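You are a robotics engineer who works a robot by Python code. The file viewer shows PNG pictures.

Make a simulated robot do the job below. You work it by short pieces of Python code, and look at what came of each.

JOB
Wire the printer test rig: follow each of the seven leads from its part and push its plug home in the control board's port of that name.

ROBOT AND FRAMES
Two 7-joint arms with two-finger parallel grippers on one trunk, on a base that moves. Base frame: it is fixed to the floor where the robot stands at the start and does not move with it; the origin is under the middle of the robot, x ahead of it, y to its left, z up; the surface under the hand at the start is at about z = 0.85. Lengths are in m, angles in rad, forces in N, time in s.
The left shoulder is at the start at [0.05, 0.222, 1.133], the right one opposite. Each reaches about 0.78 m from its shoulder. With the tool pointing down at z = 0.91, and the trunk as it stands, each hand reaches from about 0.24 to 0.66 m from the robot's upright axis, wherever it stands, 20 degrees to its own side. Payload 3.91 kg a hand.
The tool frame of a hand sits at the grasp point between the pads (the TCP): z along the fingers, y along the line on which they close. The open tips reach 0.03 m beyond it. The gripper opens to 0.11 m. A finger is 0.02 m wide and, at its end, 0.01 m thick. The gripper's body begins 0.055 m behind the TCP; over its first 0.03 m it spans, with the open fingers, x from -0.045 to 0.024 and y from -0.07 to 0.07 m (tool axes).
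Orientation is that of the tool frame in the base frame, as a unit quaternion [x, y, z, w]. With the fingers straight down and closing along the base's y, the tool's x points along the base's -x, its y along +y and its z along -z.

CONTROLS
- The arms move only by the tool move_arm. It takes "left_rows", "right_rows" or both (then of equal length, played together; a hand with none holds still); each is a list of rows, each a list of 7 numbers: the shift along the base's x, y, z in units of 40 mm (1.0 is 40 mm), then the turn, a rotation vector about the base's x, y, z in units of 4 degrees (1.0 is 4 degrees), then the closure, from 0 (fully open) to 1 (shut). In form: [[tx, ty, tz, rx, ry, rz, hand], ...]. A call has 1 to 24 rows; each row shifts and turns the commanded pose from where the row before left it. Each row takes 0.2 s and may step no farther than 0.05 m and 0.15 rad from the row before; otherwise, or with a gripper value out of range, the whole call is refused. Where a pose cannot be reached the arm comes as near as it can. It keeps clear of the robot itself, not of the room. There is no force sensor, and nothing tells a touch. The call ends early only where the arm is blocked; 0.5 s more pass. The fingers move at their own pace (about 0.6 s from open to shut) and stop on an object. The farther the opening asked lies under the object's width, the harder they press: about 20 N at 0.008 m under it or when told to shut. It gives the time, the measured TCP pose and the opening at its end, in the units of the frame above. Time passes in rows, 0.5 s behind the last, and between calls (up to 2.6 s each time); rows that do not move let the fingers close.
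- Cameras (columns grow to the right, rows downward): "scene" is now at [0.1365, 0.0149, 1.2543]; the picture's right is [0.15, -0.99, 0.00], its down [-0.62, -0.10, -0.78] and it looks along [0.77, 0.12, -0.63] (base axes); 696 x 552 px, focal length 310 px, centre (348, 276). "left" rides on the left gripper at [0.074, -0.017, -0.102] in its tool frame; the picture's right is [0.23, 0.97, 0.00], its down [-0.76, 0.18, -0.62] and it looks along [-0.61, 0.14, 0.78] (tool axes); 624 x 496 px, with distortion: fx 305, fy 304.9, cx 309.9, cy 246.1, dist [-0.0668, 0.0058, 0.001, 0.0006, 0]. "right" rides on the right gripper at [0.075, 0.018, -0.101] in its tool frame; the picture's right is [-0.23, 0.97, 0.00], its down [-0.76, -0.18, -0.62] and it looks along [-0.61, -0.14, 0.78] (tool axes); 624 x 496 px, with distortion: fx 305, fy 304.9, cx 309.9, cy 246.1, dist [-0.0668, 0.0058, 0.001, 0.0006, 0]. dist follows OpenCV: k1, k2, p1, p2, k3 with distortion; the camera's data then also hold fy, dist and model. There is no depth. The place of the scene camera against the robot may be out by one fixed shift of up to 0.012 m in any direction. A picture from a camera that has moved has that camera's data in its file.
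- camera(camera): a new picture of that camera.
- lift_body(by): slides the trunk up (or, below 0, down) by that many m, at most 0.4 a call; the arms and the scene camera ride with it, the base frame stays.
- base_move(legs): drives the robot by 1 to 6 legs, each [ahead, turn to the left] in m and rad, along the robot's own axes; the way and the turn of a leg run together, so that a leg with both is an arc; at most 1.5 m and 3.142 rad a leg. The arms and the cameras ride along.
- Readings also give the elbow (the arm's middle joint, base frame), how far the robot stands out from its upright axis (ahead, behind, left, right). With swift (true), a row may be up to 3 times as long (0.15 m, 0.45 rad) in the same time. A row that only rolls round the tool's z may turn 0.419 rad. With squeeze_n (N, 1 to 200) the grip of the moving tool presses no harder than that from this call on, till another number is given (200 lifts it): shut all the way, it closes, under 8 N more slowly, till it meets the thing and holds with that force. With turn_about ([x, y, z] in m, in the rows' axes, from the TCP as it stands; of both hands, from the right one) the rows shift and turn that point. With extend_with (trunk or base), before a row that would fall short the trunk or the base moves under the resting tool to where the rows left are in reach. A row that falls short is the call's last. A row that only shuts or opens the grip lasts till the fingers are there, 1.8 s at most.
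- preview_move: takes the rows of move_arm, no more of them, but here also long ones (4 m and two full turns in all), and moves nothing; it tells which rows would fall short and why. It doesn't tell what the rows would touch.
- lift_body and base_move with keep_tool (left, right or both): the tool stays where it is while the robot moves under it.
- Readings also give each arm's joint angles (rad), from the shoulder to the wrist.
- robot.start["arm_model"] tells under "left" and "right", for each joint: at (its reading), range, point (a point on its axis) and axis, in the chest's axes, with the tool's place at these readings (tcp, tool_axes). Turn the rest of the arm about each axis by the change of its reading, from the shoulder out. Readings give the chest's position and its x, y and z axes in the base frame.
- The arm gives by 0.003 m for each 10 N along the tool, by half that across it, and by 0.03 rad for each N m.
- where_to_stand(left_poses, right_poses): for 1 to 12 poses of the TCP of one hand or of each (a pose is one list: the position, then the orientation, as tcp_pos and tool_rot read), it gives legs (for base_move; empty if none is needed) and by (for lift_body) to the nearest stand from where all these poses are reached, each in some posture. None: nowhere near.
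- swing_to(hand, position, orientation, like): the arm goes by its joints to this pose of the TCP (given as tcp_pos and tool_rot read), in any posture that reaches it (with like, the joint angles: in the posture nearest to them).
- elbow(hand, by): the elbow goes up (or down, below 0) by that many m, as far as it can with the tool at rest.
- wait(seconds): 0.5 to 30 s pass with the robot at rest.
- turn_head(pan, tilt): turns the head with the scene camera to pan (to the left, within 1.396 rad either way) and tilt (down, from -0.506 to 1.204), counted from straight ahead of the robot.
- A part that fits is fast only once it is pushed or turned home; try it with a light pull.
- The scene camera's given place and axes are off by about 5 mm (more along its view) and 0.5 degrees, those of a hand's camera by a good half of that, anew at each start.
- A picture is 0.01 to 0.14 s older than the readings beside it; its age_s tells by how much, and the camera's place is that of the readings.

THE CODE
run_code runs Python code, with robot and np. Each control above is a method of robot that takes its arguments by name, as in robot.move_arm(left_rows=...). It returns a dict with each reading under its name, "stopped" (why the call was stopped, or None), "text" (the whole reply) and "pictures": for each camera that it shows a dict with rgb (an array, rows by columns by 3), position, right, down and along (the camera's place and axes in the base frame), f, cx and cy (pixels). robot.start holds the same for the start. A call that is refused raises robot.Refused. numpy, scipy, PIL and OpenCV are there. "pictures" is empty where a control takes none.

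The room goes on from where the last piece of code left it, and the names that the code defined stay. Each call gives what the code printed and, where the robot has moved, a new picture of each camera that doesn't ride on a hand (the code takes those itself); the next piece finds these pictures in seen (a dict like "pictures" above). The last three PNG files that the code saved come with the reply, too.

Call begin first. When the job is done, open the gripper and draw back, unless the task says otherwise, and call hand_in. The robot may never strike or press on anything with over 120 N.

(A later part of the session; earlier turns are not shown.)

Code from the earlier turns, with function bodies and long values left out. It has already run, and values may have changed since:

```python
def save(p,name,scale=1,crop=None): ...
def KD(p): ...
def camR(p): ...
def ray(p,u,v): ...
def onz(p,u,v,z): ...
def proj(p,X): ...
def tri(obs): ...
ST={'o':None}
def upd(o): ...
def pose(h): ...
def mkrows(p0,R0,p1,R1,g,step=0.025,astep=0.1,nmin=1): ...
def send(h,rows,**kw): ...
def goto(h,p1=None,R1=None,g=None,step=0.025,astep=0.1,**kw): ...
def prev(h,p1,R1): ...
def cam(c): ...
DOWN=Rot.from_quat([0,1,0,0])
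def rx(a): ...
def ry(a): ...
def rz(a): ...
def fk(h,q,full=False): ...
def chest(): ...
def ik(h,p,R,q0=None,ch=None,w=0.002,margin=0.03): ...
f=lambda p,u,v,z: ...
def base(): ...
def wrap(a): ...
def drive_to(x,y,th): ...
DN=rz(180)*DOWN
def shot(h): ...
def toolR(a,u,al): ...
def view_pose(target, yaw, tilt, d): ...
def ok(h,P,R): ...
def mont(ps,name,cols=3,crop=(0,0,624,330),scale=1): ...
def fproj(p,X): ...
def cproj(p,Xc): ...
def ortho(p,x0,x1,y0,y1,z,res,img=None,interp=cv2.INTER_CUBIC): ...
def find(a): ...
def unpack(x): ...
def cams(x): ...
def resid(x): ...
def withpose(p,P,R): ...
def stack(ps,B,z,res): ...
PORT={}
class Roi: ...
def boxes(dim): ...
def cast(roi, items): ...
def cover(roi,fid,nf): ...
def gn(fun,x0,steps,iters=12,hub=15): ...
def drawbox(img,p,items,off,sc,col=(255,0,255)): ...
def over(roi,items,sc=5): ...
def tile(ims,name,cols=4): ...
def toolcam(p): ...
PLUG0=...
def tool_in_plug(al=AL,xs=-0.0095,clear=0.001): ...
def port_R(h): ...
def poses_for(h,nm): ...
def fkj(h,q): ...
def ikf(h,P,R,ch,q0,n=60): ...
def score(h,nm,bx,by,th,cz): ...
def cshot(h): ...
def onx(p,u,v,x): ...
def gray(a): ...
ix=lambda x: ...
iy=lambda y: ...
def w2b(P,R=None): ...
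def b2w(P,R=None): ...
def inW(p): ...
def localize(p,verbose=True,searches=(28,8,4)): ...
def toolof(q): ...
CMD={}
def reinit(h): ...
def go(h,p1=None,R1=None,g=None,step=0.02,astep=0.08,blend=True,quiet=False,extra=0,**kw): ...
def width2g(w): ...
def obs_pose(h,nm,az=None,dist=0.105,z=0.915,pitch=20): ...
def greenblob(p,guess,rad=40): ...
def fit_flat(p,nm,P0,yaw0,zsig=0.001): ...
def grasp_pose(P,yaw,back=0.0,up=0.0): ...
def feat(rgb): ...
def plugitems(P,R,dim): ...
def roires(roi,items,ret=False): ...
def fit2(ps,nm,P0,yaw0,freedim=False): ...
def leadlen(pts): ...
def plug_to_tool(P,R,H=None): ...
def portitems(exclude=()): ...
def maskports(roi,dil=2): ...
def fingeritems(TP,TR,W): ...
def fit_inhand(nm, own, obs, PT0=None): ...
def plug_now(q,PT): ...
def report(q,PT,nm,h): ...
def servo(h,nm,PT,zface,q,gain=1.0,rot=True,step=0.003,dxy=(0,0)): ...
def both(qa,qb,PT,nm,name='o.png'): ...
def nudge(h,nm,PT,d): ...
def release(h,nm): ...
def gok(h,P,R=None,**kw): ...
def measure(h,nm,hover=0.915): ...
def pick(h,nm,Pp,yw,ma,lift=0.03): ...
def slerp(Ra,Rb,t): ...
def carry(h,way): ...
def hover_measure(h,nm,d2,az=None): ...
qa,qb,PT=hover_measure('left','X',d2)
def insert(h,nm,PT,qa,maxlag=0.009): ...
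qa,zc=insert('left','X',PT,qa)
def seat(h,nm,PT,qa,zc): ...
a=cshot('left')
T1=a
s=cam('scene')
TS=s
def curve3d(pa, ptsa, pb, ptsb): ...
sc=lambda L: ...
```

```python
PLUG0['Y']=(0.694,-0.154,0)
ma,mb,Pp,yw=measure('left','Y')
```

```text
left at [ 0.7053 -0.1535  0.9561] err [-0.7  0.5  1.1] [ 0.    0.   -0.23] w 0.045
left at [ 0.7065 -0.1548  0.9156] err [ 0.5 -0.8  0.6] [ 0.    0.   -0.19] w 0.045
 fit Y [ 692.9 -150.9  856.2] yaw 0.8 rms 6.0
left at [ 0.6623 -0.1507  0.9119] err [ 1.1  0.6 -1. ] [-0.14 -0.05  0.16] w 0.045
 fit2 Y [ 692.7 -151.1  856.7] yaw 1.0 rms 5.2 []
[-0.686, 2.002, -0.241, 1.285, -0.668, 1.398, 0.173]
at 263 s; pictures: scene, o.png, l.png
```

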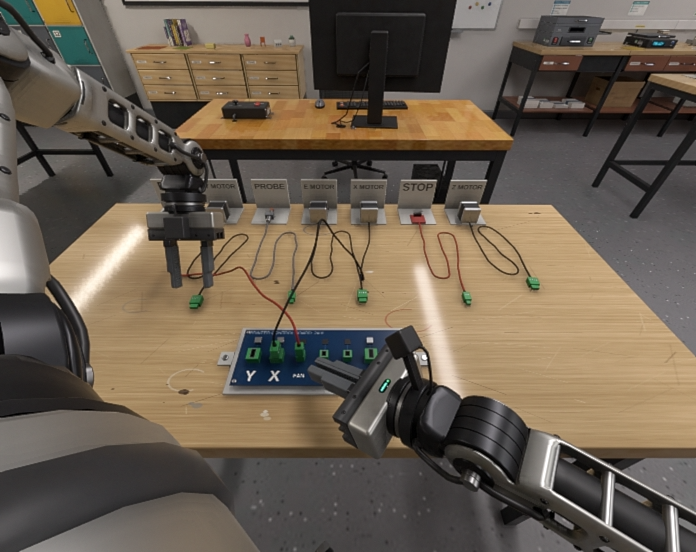

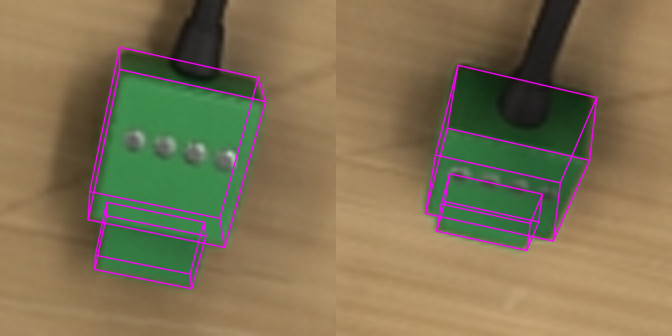

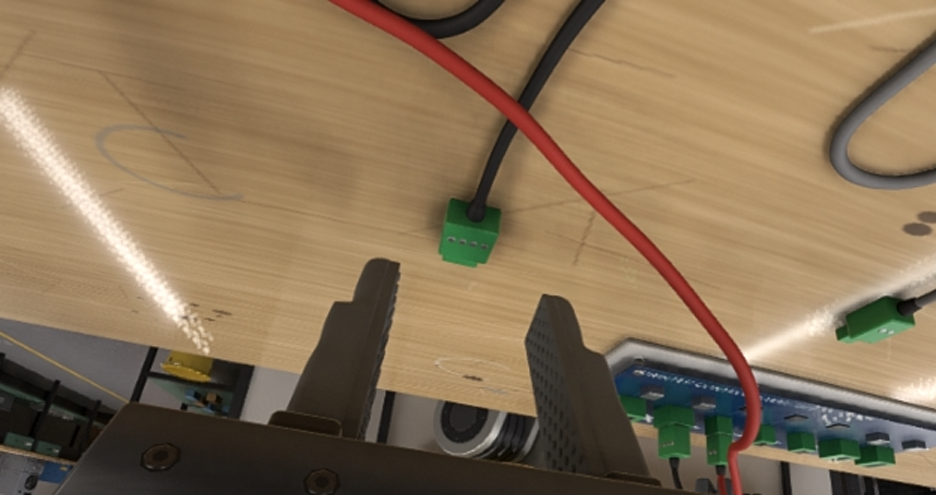

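```python
d2=pick('left','Y',Pp,yw,ma,lift=0.015)
Rg=rz(yw);Ri=port_R('left')
carry('left',[([0.74,-0.145,0.885],slerp(Rg,Ri,0.15)),([0.785,-0.11,0.905],slerp(Rg,Ri,0.55))])
save(cshot('left'),'l.png',1.2,(0,0,624,330));print(ST['o']['left_joint angles'],ST['o']['left_elbow'])
print(ok('left',*plug_to_tool(PORT['Y']+[0,-0.03,0.028],Ri)))
```

```text
left at [ 0.668  -0.1515  0.8899] err [1.7 0.1 1.2] [-0.22  0.2  -0.23] w 0.0372
 fit2 Y [ 693.4 -150.7  855. ] yaw 0.7 rms 5.0 []
left at [ 0.6662 -0.1509  0.8817] err [-0.4  0.5 -0.4] [-0.14 -0.05 -0.09] w 0.0372
left at [ 0.6662 -0.1509  0.8816] err [-0.3  0.4 -0.5] [-0.12 -0.04 -0.07] w 0.0182
left at [ 0.6661 -0.1517  0.8975] err [-0.4 -0.4  0.4] [-0.12 -0.04 -0.07] w 0.0182
left at [ 0.7183 -0.1477  0.9167] err [-0.4 -1.5  1.2] [ 0.12  0.17 -0.13] w 0.0182
left at [ 0.7766 -0.1207  0.9394] err [-1.  -0.2 -0.5] [ 0.32  0.02 -0.05] w 0.0182
[0.602, 2.272, -1.435, 2.136, -0.602, 0.668, -0.89] [0.9496, -0.2809, 1.3196]
True
at 272 s; pictures: scene, m.png, l.png
```

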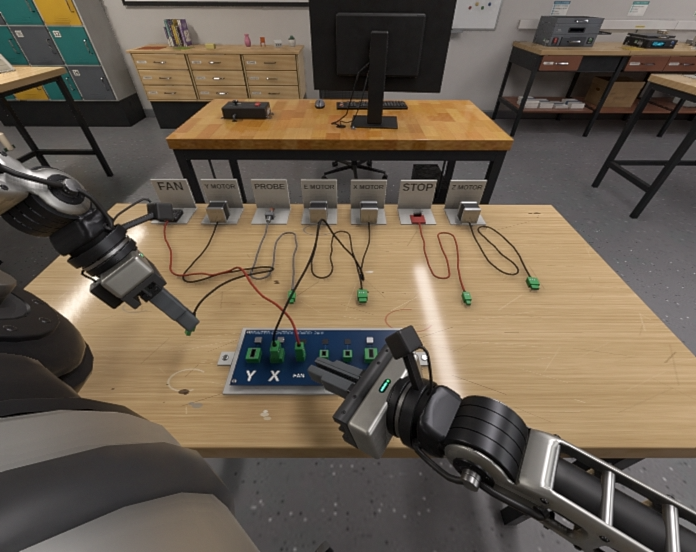

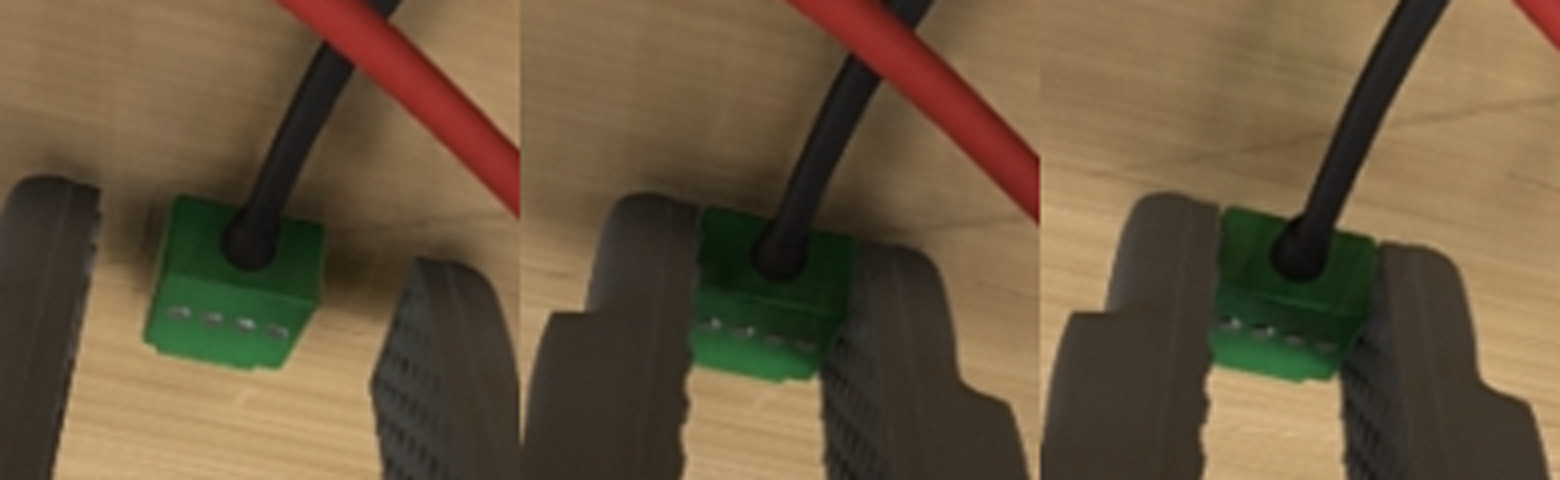

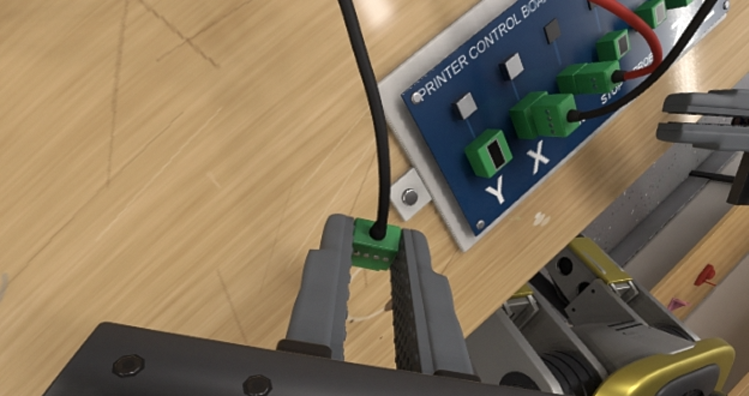

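```python
carry('left',[(PORT['Y']+[0,-0.03,0.028],Ri)])
qa,qb,PT=hover_measure('left','Y',d2,az=231)
```

```text
left at [ 0.8086 -0.0721  0.9298] err [ 0.7 -0.  -0.4] [0.02 0.04 0.1 ] w 0.0182
left at [ 0.8079 -0.0427  0.918 ] err [-0.  -0.6 -0.2] [ 0.06 -0.14  0.09] w 0.0182
right at [0.8734 0.0661 0.9149] err [-0.7  0.3 -0.1] [ 0.09 -0.08 -0.12] w 0.0045
 loc left n 35 px 0.06 d mm [-0.5  0.4  0.5] deg [ 0.02 -0.11 -0.12]
 loc right n 18 px 0.06 d mm [-0.6  0.   0.9] deg [ 0.08 -0.03  0.14]
 in hand: mm [-0.48  0.53  2.03] deg [-0.16 -1.05  0.62] rms 5.3
 face-port mm [ 0.03 -2.27 16.65] tip [ 0.15 -2.4   8.65] tilt [-0.99 -0.84  0.19]
at 278 s; pictures: scene, m.png, o.png
```

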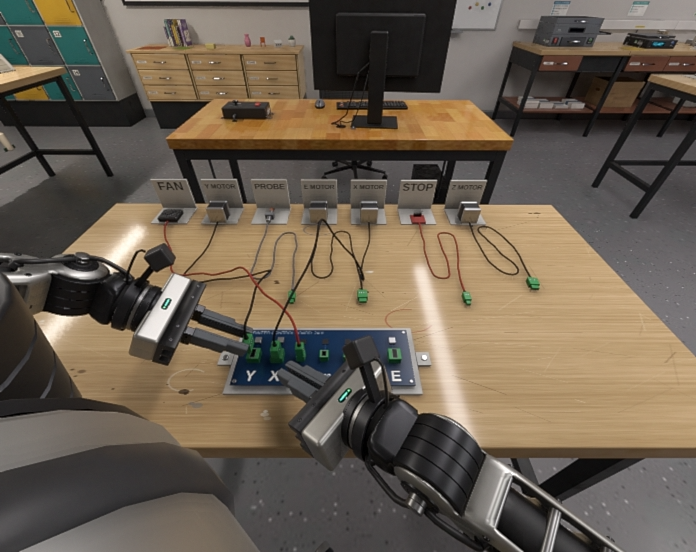

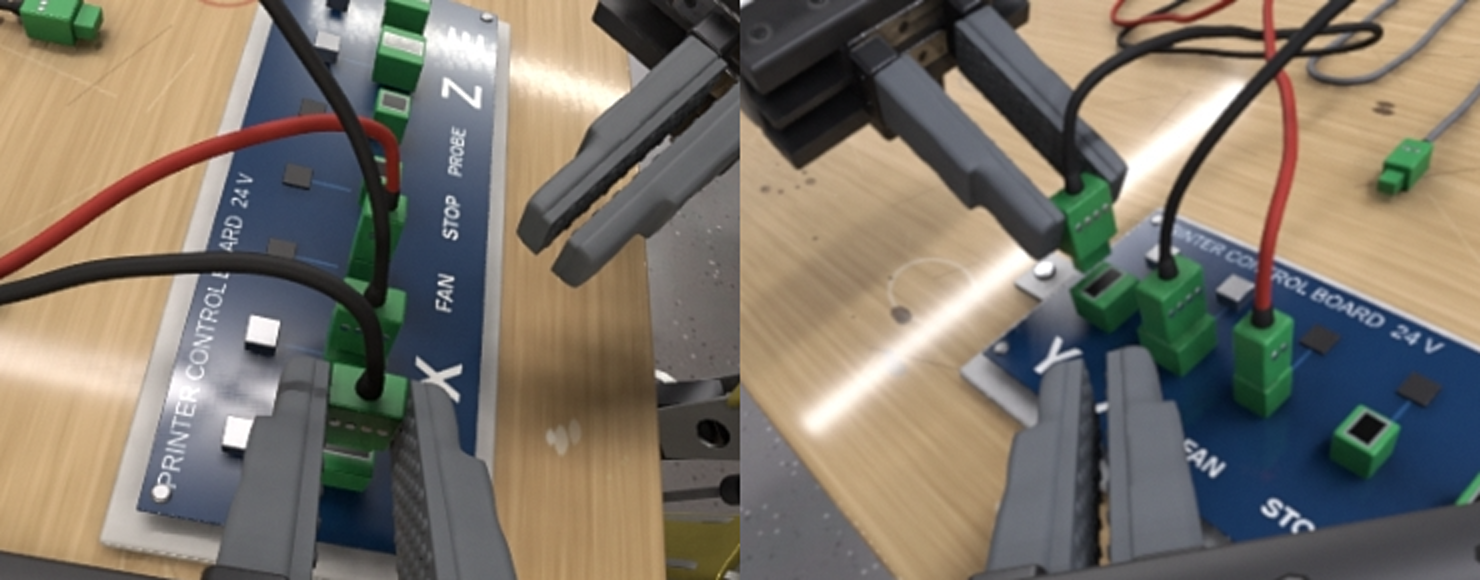

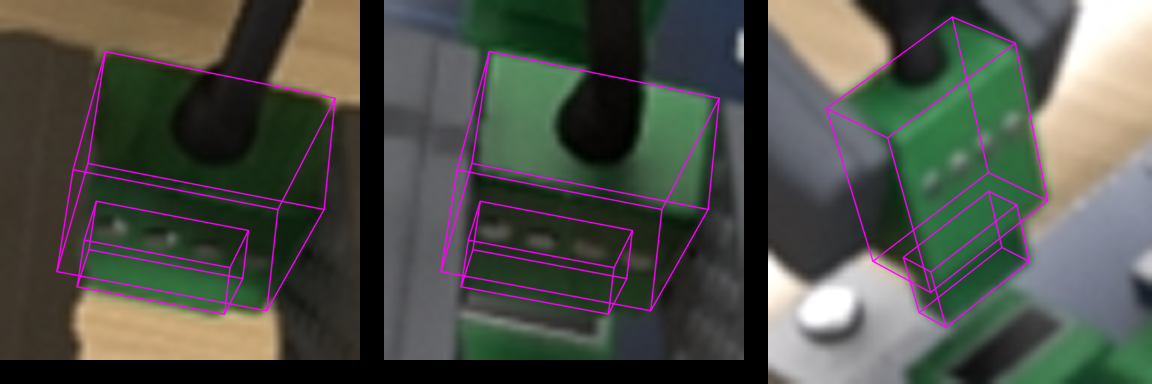

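```python
qa,zc=insert('left','Y',PT,qa)
```

```text
face-port mm [-0.16 -0.22 12.17] tip [-0.15 -0.24  4.17] tilt [-0.16 -0.13 -0.36]
 face-port mm [-0.    0.39 10.47] tip [0.03 0.44 2.47] tilt [ 0.34 -0.22  0.14]
push
 face-port mm [0.42 0.21 8.63] tip [0.44 0.26 0.63] tilt [ 0.32 -0.16  0.16]
 face-port mm [0.59 0.22 6.7 ] tip [ 0.62  0.29 -1.3 ] tilt [ 0.47 -0.22  0.07]
 face-port mm [0.43 0.23 5.97] tip [ 0.45  0.32 -2.03] tilt [ 0.59 -0.15  0.1 ]
 face-port mm [0.37 0.22 4.58] tip [ 0.38  0.32 -3.41] tilt [ 0.72 -0.09  0.13]
 face-port mm [0.33 0.18 3.8 ] tip [ 0.35  0.3  -4.2 ] tilt [ 0.82 -0.1   0.12]
 face-port mm [0.33 0.2  0.56] tip [ 0.35  0.32 -7.44] tilt [ 0.84 -0.14  0.2 ]
 face-port mm [ 0.26  0.28 -0.24] tip [ 0.28  0.4  -8.24] tilt [ 0.82 -0.13  0.19]
lag mm 3.2917682781550153
 loc right n 18 px 0.07 d mm [-0.2 -1.   0.5] deg [ 0.08 -0.1  -0.19]
at 285 s; pictures: scene, o.png
```

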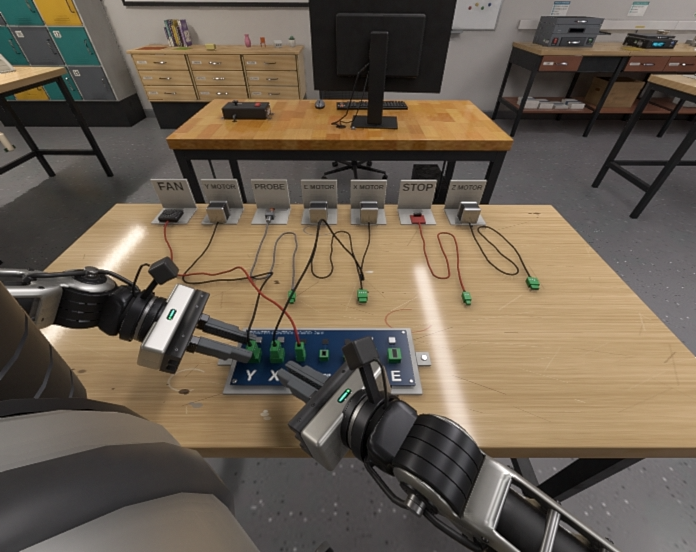

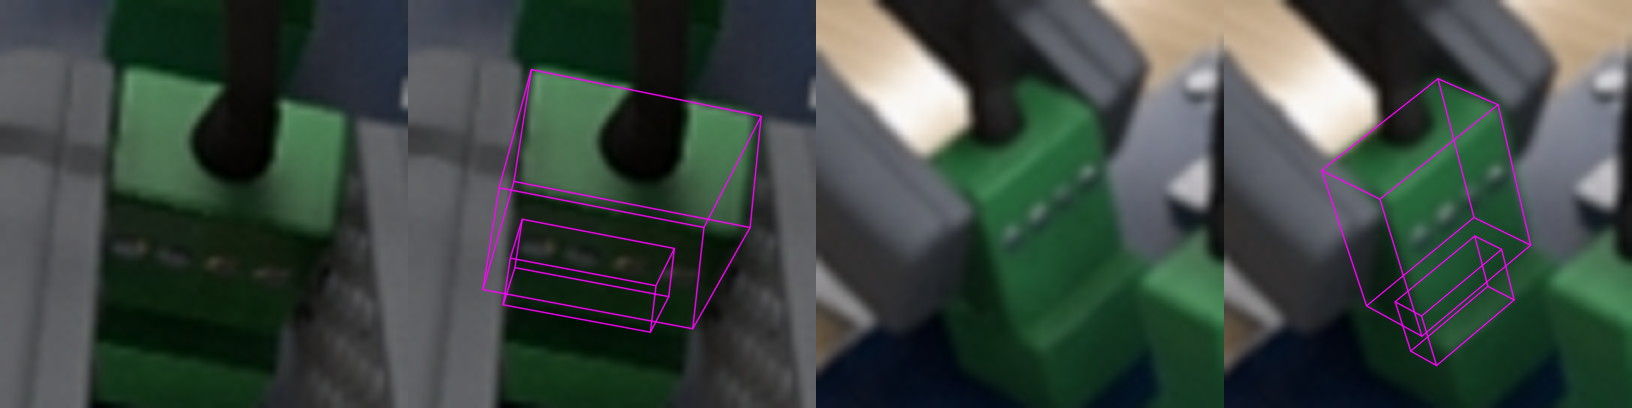

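```python
if seat('left','Y',PT,qa,zc):
    release('left','Y')
    b=cshot('right');save(b,'r.png',2.5,(130,20,500,290))
    gok('right',CMD['right'][0]+[0.04,0.06,0.02])
    gok('right',CMD['right'][0]+[-0.01,0.10,0.08])
    gok('left',[0.80,-0.14,0.99])
    gok('left',[0.78,-0.14,1.07],rz(50)*DN)
    s=cam('scene');TS2=s
    print(ST['o']['text'])
```

```text
face-port mm [ 0.28  0.25 -0.31] tip [ 0.28  0.43 -8.31] tilt [ 1.32 -0.04  0.1 ]
pull
 face-port mm [ 0.31  0.27 -0.27] tip [ 0.33  0.31 -8.27] tilt [ 0.26 -0.14  0.15]
 face-port mm [ 0.31  0.3  -0.25] tip [ 0.32  0.34 -8.25] tilt [ 0.33 -0.1   0.11]
seated True
left at [ 0.809  -0.0405  0.9   ] err [ 0.5 -0.3 -0. ] [ 0.32 -0.33 -0.18] w 0.0313
left at [ 0.8081 -0.0666  0.9165] err [-0.6 -0.6  1.1] [ 0.32 -0.27  0.05] w 0.0313
left at [ 0.8382 -0.0669  0.9559] err [-0.5 -0.9  0.5] [ 0.07 -0.3  -0.06] w 0.0313
right at [0.9128 0.1262 0.9353] err [-1.2  0.4  0.3] [-0.01 -0.11 -0.04] w 0.0045
right at [0.903  0.2253 1.0153] err [-0.8 -0.6  0.3] [ 0.07 -0.05 -0.09] w 0.0045
left at [ 0.7993 -0.1422  0.9883] err [-0.7 -2.2 -1.7] [ 0.24 -0.21 -0.12] w 0.0313
left at [ 0.7806 -0.1398  1.0693] err [ 0.6  0.2 -0.7] [-0.25  0.26  0.05] w 0.0313
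time_s: 299.9
left_tcp_pos: [0.7806, -0.1398, 1.0693]
left_tool_rot: [0.906, 0.423, -0.003, 0.001]
left_width: 0.0313
left_joint angles: [0.958, 2.386, -0.976, 2.272, -1.154, 1.401, -1.592]
left_elbow: [1.0181, -0.3046, 1.298]
right_tcp_pos: [0.9031, 0.2249, 1.0152]
right_tool_rot: [-0.352, 0.74, -0.246, -0.517]
right_width: 0.0045
right_joint angles: [1.171, 0.559, -1.503, 2.131, -1.855, 0.407, -0.084]
right_elbow: [1.2188, 0.5701, 1.0721]
left joints allow a turn about the tool's z of: [1.396, -4.712]
trunk travel left (down, up): [-0.415, 0.068]
robot x, y, heading: [1.2105, 0.1025, 2.447]
stands out: [0.372, 0.293, 0.514, 0.421]
chest position: [1.2105, 0.1043, 1.1725]
chest axes: [[-0.7673, 0.6413, 0.0002], [-0.6413, -0.7673, -0.0001], [0.0001, -0.0002, 1.0]]
head pan, tilt: [0.698, 0.75]
at 300 s; pictures: scene, r.png
```

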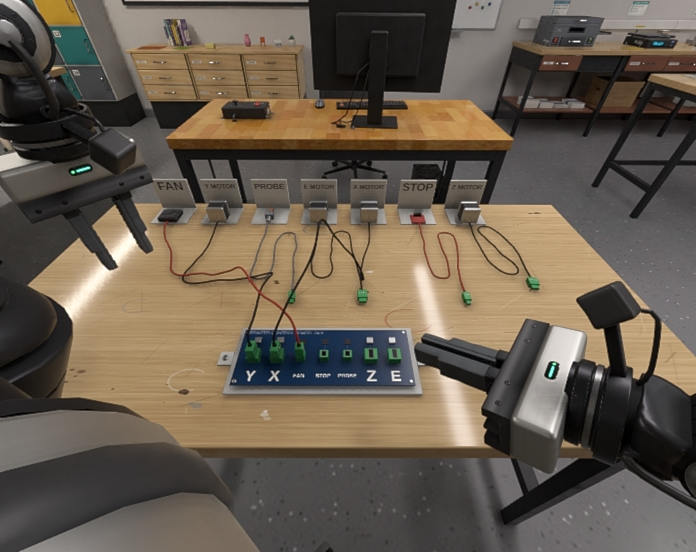

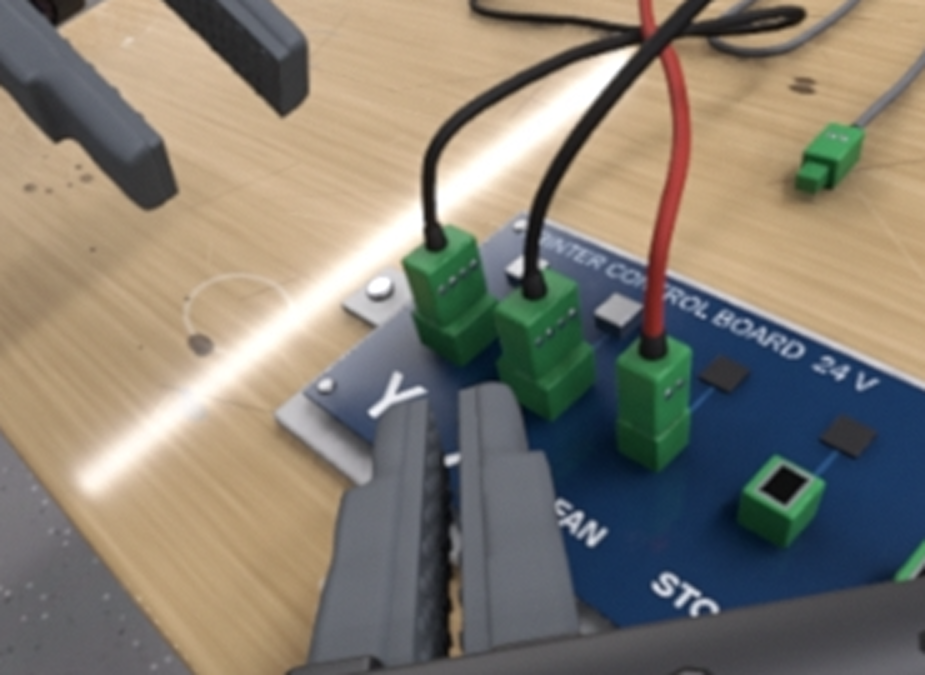

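```python
SV=cshot('right');save(SV,'r.png',1.6,(0,0,624,330))
o=upd(robot.base_move(legs=[[0,float(wrap(np.radians(180)-base()[2]))]],keep_tool='both'));print(base(),o['stands out'])
if not o['stopped']:
    o=upd(robot.base_move(legs=[[0,float(wrap(np.radians(220)-base()[2]))]],keep_tool='right'));print(base())
upd(robot.turn_head(pan=-0.7,tilt=0.75))
reinit('left');reinit('right')
print(ST['o']['text'])
```

```text
[1.2102 0.1044 2.727 ] [0.374, 0.293, 0.582, 0.505]
[1.2084 0.1046 2.891 ]
time_s: 307.4
left_tcp_pos: [0.8265, -0.2095, 1.07]
left_tool_rot: [0.867, 0.499, -0.001, 0.0]
left_width: 0.0313
left_joint angles: [0.625, 1.791, -0.421, 2.155, -1.304, 1.648, -1.365]
left_elbow: [1.0541, -0.386, 1.2325]
right_tcp_pos: [0.9028, 0.2269, 1.0155]
right_tool_rot: [-0.356, 0.739, -0.248, -0.516]
right_width: 0.0045
right_joint angles: [0.782, 1.098, -1.187, 2.484, -2.386, 0.44, 0.368]
right_elbow: [1.1719, 0.6076, 1.0705]
trunk travel left (down, up): [-0.417, 0.066]
robot x, y, heading: [1.2084, 0.1046, 2.891]
stands out: [0.362, 0.293, 0.581, 0.542]
chest position: [1.2115, 0.1033, 1.1739]
chest axes: [[-0.9688, 0.2477, 0.0], [-0.2477, -0.9688, 0.0], [0.0, 0.0, 1.0]]
head pan, tilt: [-0.698, 0.75]
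at 307 s; pictures: scene, r.png
```

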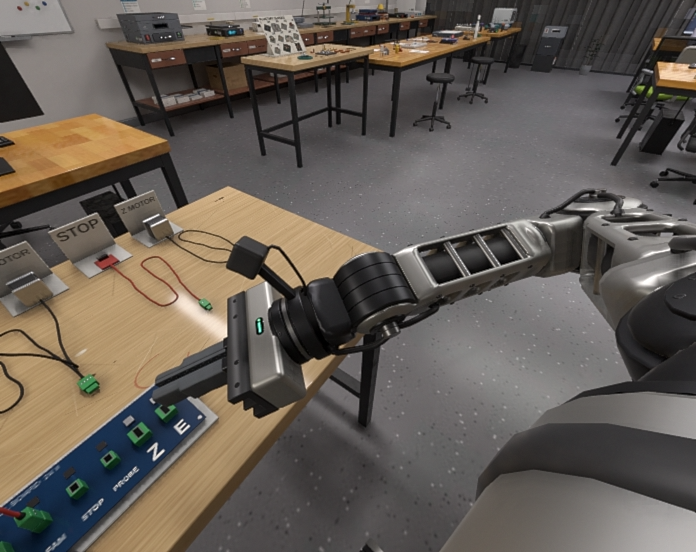

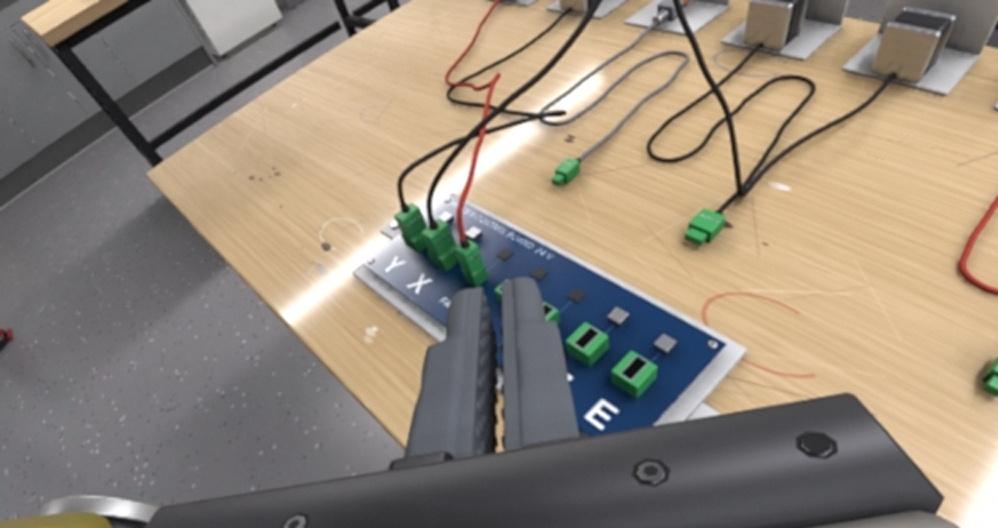

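```python
gok('right',[0.86,0.26,1.02])
gok('right',[0.92,0.45,1.07],rz(-100)*DN)
gok('right',[1.06,0.58,1.08],rz(-150)*DN)
gok('left',[0.86,-0.02,1.12],rz(60)*DN)
o=upd(robot.base_move(legs=[[0,float(wrap(np.radians(220)-base()[2]))]]));print(base())
reinit('left');reinit('right')
print(ST['o']['text'])
s=cam('scene');save(s,'s.png',3,(100,170,600,410));TS3=s
```

```text
right at [0.8594 0.2594 1.0204] err [-0.6 -0.6  0.4] [-0.01 -0.04  0.21] w 0.0045
right at [0.9206 0.4513 1.07  ] err [0.6 1.3 0. ] [0.18 0.15 0.02] w 0.0045
right at [1.0592 0.5803 1.0788] err [-0.8  0.3 -1.2] [ 0.03 -0.11  0.02] w 0.0045
left at [ 0.8594 -0.0205  1.119 ] err [-0.6 -0.5 -1. ] [-0.16  0.04 -0.16] w 0.0313
[ 1.2114  0.105  -2.431 ]
time_s: 320.7
left_tcp_pos: [1.1102, -0.2553, 1.119]
left_tool_rot: [0.539, 0.842, -0.002, 0.0]
left_width: 0.0313
left_joint angles: [1.606, 0.981, -1.08, 2.243, -1.215, 1.957, -0.511]
left_elbow: [1.3327, -0.3953, 1.1929]
right_tcp_pos: [0.7342, 0.2513, 1.0794]
right_tool_rot: [-0.677, 0.736, 0.0, 0.001]
right_width: 0.0045
right_joint angles: [1.742, 1.772, -1.374, 2.171, -1.386, 1.894, -0.349]
right_elbow: [0.8639, 0.4916, 1.1769]
trunk travel left (down, up): [-0.42, 0.063]
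robot x, y, heading: [1.2114, 0.105, -2.431]
stands out: [0.37, 0.293, 0.526, 0.577]
chest position: [1.2111, 0.1037, 1.1774]
chest axes: [[-0.7583, -0.6519, 0.0], [0.6519, -0.7583, 0.0], [0.0, 0.0, 1.0]]
head pan, tilt: [-0.698, 0.75]
at 321 s; pictures: scene, s.png
```

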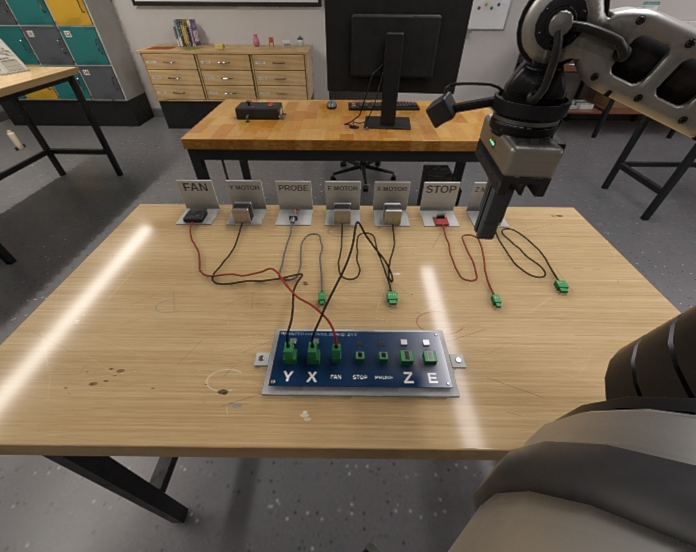

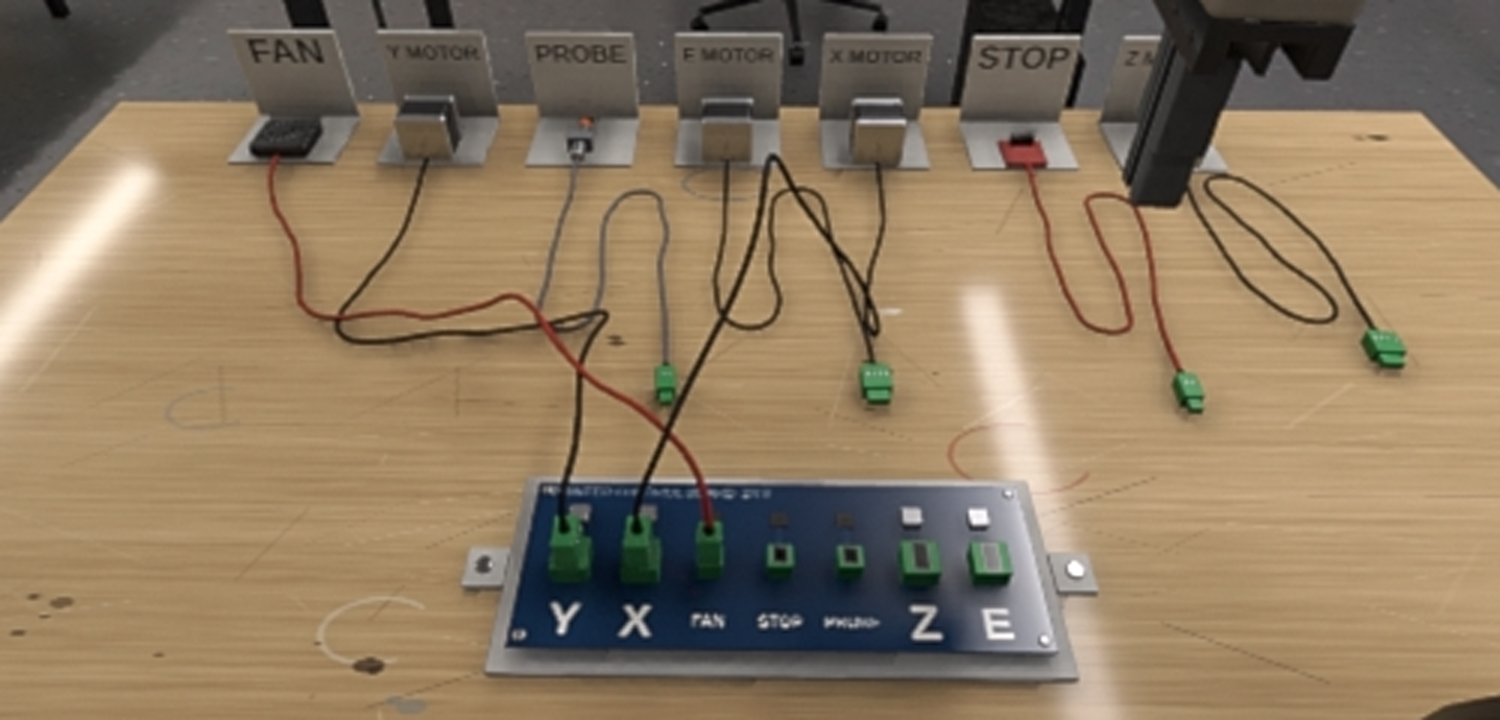

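```python
def fwd(az,pitch):
    d=np.array([np.cos(np.radians(az)),np.sin(np.radians(az)),0]);return toolR([0,0,-1],-d,pitch)
gok('left',[1.0,-0.18,1.05],fwd(150,45),g=0.95)
gok('left',[0.90,-0.08,0.98],fwd(140,5))
gok('right',[0.70,0.30,1.03],fwd(-100,55))
gok('right',[0.68,0.29,0.98],fwd(-90,5))
VA=cshot('left');VB_=cshot('right');qa=localize(VA);qb=localize(VB_)
save(VA,'l.png',2,(0,0,624,330));save(VB_,'r.png',2,(0,0,624,330))
print(ST['o']['left_joint angles'],ST['o']['right_joint angles'])
```

```text
left at [ 1.0004 -0.1794  1.0495] err [ 0.4  0.6 -0.5] [ 0.05 -0.07 -0.15] w 0.0063
left at [ 0.9016 -0.0801  0.9802] err [ 1.6 -0.1  0.2] [ 0.32 -0.12 -0.11] w 0.0063
right at [0.6986 0.3006 1.0294] err [-1.4  0.6 -0.6] [-0.22 -0.21  0.12] w 0.0045
right at [0.6803 0.2901 0.9798] err [ 0.3  0.1 -0.2] [ 0.04  0.   -0.11] w 0.0045
 loc left n 15 px 0.06 d mm [-0.4 -0.3  0.8] deg [-0.03 -0.04  0.01]
 loc right n 15 px 0.13 d mm [ 1.1  1.4 -0.2] deg [-0.05  0.1  -0.05]
[0.738, 0.67, -1.283, 2.03, -1.339, 0.199, -0.915] [2.405, 2.307, -2.293, 1.478, -0.599, 1.463, -1.637]
at 331 s; pictures: scene, l.png, r.png
```

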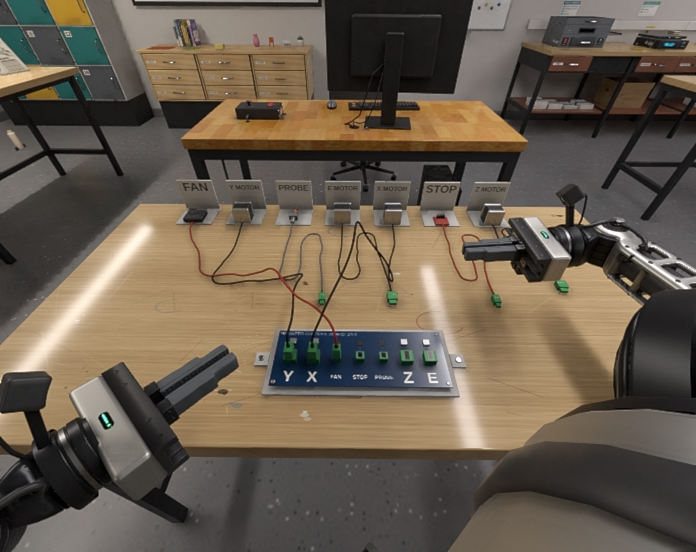

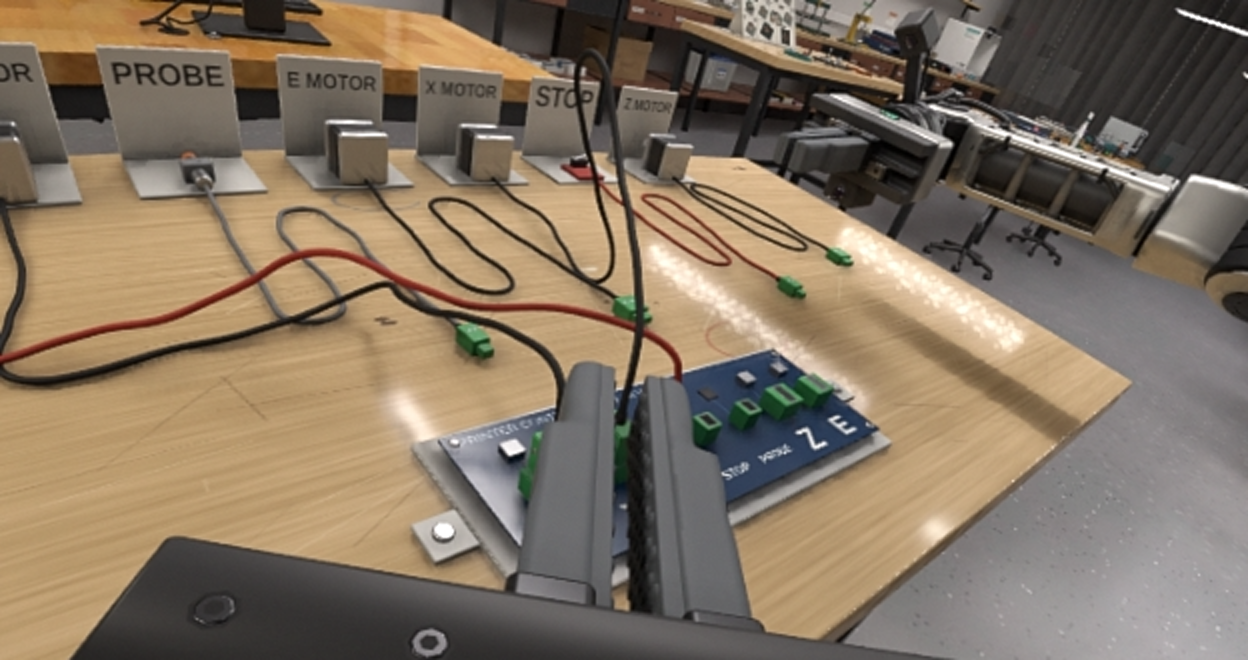

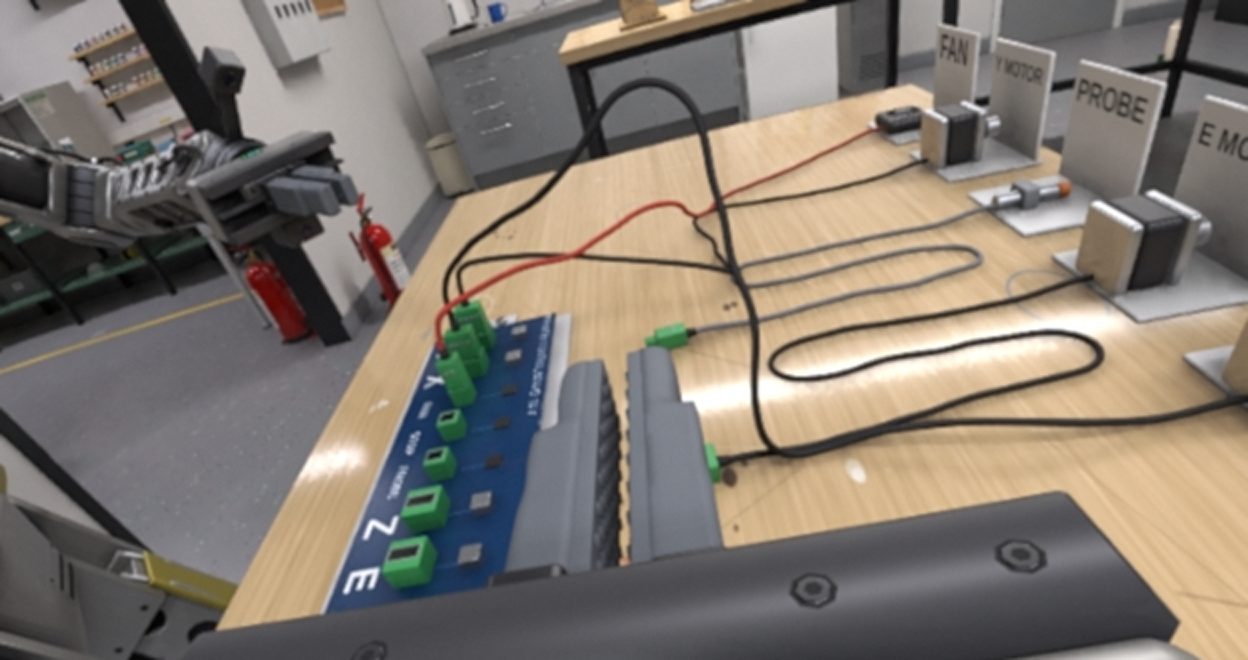

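```python
hf=lambda L:[(u/2,v/2) for u,v in L]
print('X up');curve3d(qb,hf([(447,290),(480,235),(550,185),(600,115),(645,82)]),qa,hf([(624,420),(640,330),(636,250),(622,170),(608,80),(592,52)]))
print('X down');curve3d(qb,hf([(690,105),(715,180),(735,270),(756,340),(760,420),(790,454),(920,424)]),qa,hf([(592,52),(578,70),(582,130),(598,195),(612,250),(598,281),(565,255),(540,210),(500,182)]))
print('FAN');curve3d(qb,hf([(445,312),(510,272),(575,256),(620,222),(665,204),(695,215)]),qa,hf([(680,375),(650,333),(560,308),(470,303),(390,272),(315,253),(240,288),(150,322),(0,360)]))
print('Y');curve3d(qb,hf([(470,265),(540,256),(650,263),(720,269)]),qa,hf([(562,390),(530,340),(470,318),(420,305),(390,285)]))
print(tri([(qa,390/2,285/2),(qb,738/2,272/2)]))
```

```text
X up
(224, 145) (array([0.8  , 0.029, 0.926]), np.float64(0.8))
(240, 118) (array([0.761, 0.05 , 0.959]), np.float64(1.0))
(275, 92) (array([0.712, 0.074, 0.981]), np.float64(0.2))
(300, 58) (array([0.68 , 0.084, 1.006]), np.float64(1.9))
(322, 41) (array([0.658, 0.088, 1.016]), np.float64(0.0))
X down
(345, 52) (array([0.641, 0.093, 1.004]), np.float64(0.4))
(358, 90) (array([0.636, 0.106, 0.975]), np.float64(1.4))
(368, 135) (array([0.629, 0.085, 0.921]), np.float64(0.0))
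(378, 170) (array([0.63 , 0.144, 0.914]), np.float64(0.1))
(380, 210) (array([0.633, 0.154, 0.876]), np.float64(0.1))
(395, 227) (array([0.622, 0.162, 0.858]), np.float64(0.0))
(460, 212) (array([0.559, 0.163, 0.862]), np.float64(0.8))
FAN
(222, 156) (array([0.798, 0.051, 0.921]), np.float64(0.5))
(255, 136) (array([0.758, 0.024, 0.925]), np.float64(0.8))
(288, 128) (array([ 0.721, -0.007,  0.914]), np.float64(0.6))
(310, 111) (array([ 0.689, -0.037,  0.918]), np.float64(0.6))
(332, 102) (array([ 0.655, -0.117,  0.896]), np.float64(0.0))
(348, 108) (array([ 0.634, -0.095,  0.89 ]), np.float64(0.3))
Y
(235, 132) (array([ 0.792, -0.013,  0.923]), np.float64(0.8))
(270, 128) (array([ 0.745, -0.013,  0.917]), np.float64(1.1))
(325, 132) (array([ 0.674, -0.018,  0.892]), np.float64(0.3))
(360, 134) (array([ 0.629, -0.012,  0.879]), np.float64(2.2))
(array([ 0.6183, -0.0086,  0.8741]), [array([-1. , -1.8]), array([-0.8,  1.7])])
at 331 s; pictures: none, as the robot has not moved
```

```python
A=np.array([0.660,0.088,1.015])
RA=rz(-15)*ry(15)*DOWN
print(RA.as_matrix()[:,2])
gok('right',[0.67,0.27,1.08],rz(-40)*ry(15)*DOWN,g=width2g(0.035))
Pg=A-RA.apply([0,0,0.023])
gok('right',Pg-RA.apply([0,0,0.04]),RA)
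a=cshot('right');b=cshot('left')
save(a,'r.png',1.6,(0,0,624,330));save(b,'l.png',1.6,(0,0,624,330));print(fproj(a,A)*1.6,fproj(b,A)*1.6,ST['o']['right_joint angles'])
```

```text
[-0.25    0.067  -0.9659]
right at [0.6716 0.2699 1.0807] err [ 1.6 -0.1  0.7] [-0.24 -0.12  0.04] w 0.0342
right at [0.6744 0.0855 1.0772] err [-1.4  1.7  1.3] [ 0.42 -0.1  -0.24] w 0.0342
[492.0426 271.6838] [475.9171  43.9203] [-0.511, 2.248, 0.501, 1.962, -1.33, 1.295, 1.702]
at 341 s; pictures: scene, r.png, l.png
```

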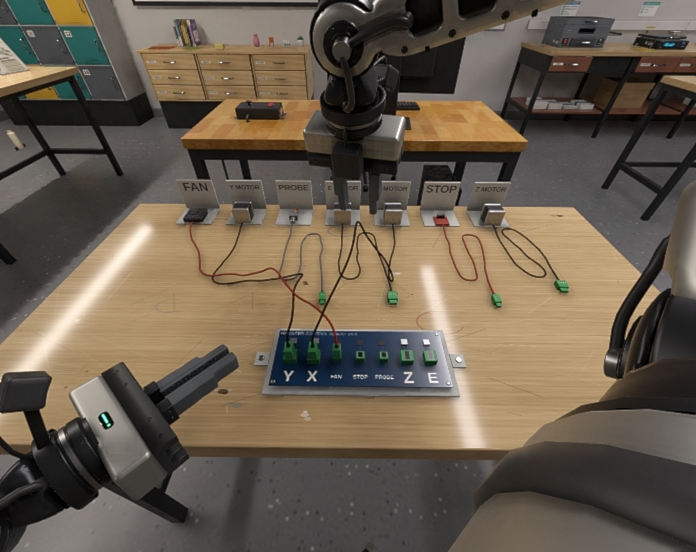

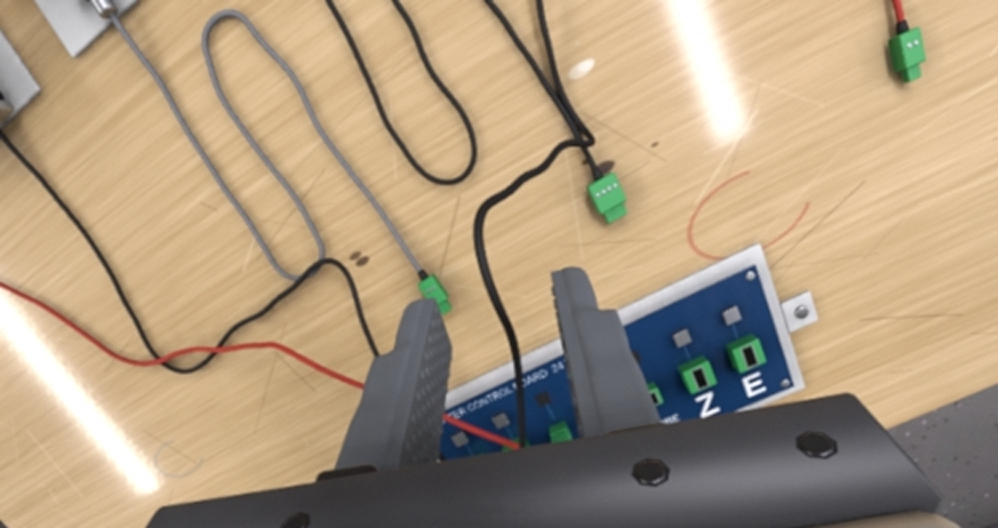

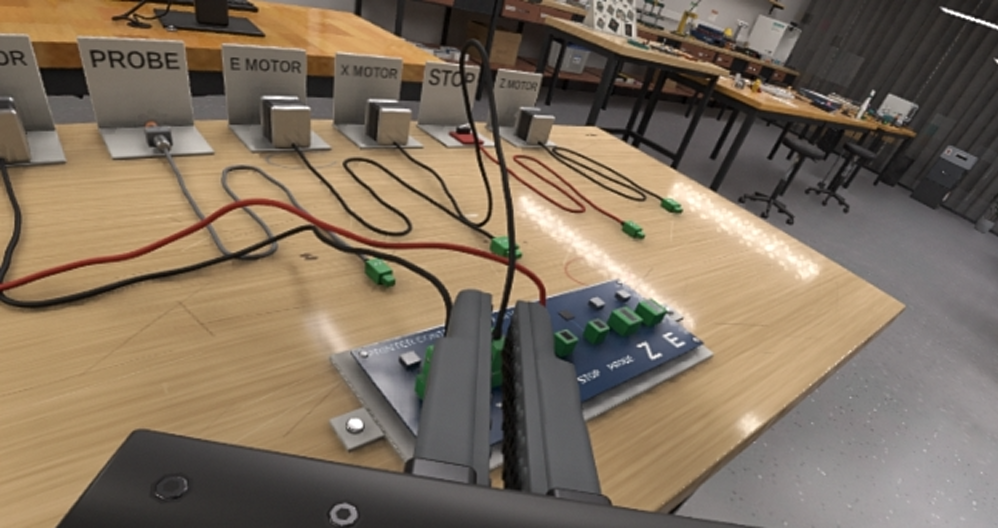

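```python
gok('right',Pg,RA,step=0.008)
go('right',g=1.0,extra=5,blend=False,squeeze_n=8)
a=cshot('right')
def leadto(X,R): return gok('right',np.array(X)-R.apply([0,0,0.023]),R,step=0.008)
leadto([0.642,0.09,0.945],rz(-20)*ry(8)*DOWN)
b=cshot('right');c=cshot('left')
mont([a,b,c],'m.png',3,(100,0,520,330),1.4)
```

```text
right at [0.6669 0.0874 1.0351] err [ 1.1  0.9 -2.1] [ 0.09 -0.17  0.03] w 0.0342
right at [0.6668 0.0874 1.0352] err [ 0.9  0.8 -1.7] [ 0.08 -0.15  0.02] w 0.0038
right at [0.6449 0.0898 0.9681] err [-0.1  0.9  0.3] [-0.14 -0.06  0.04] w 0.0038
at 348 s; pictures: scene, m.png
```

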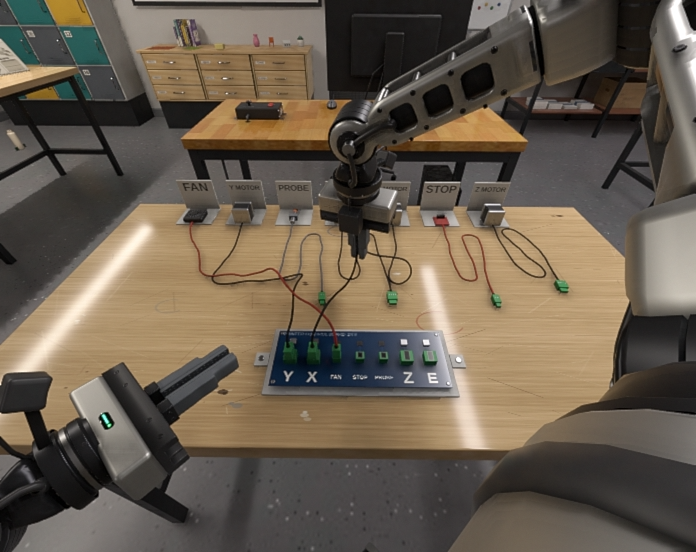

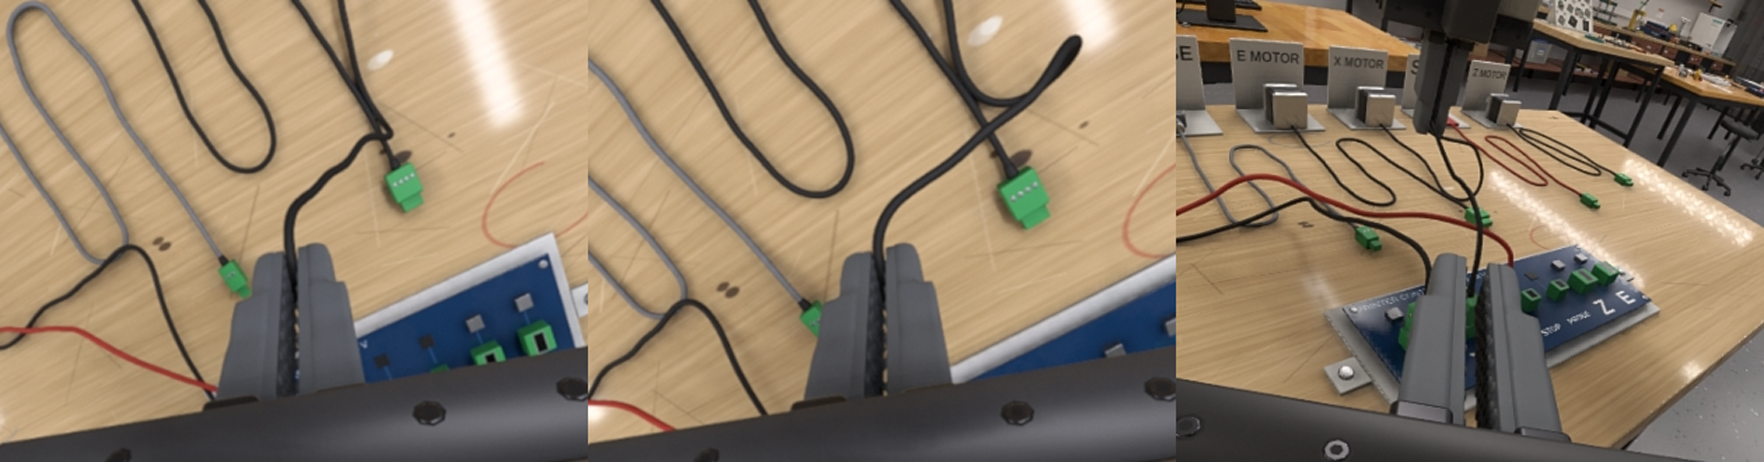

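```python
leadto([0.640,0.085,0.90],rz(-20)*ry(4)*DOWN)
leadto([0.640,0.082,0.868],rz(-20)*ry(0)*DOWN)
a=cshot('right')
go('right',g=width2g(0.02),extra=3,blend=False,squeeze_n=200)
gok('right',CMD['right'][0]+[0,0,0.06],step=0.01)
gok('right',[0.66,0.12,1.03],DOWN)
b=cshot('right');c=cshot('left')
save(b,'r.png',1.6,(0,0,624,330));save(c,'l.png',1.6,(0,0,624,330))
```

```text
right at [0.641  0.0851 0.9217] err [-0.5  0.6 -1.2] [-0.1   0.09  0.17] w 0.0038
right at [0.6404 0.0823 0.89  ] err [ 0.4  0.3 -1. ] [0.08 0.45 0.08] w 0.0038
right at [0.6405 0.0823 0.89  ] err [ 0.4  0.3 -0.8] [0.07 0.38 0.06] w 0.0199
right at [0.6392 0.0828 0.9527] err [-0.9  0.8  1.9] [-0.05  0.4   0.06] w 0.0199
right at [0.6593 0.1205 1.0299] err [-0.7  0.5 -0.1] [-0.23  0.11 -0.34] w 0.0199
at 355 s; pictures: scene, r.png, l.png
```

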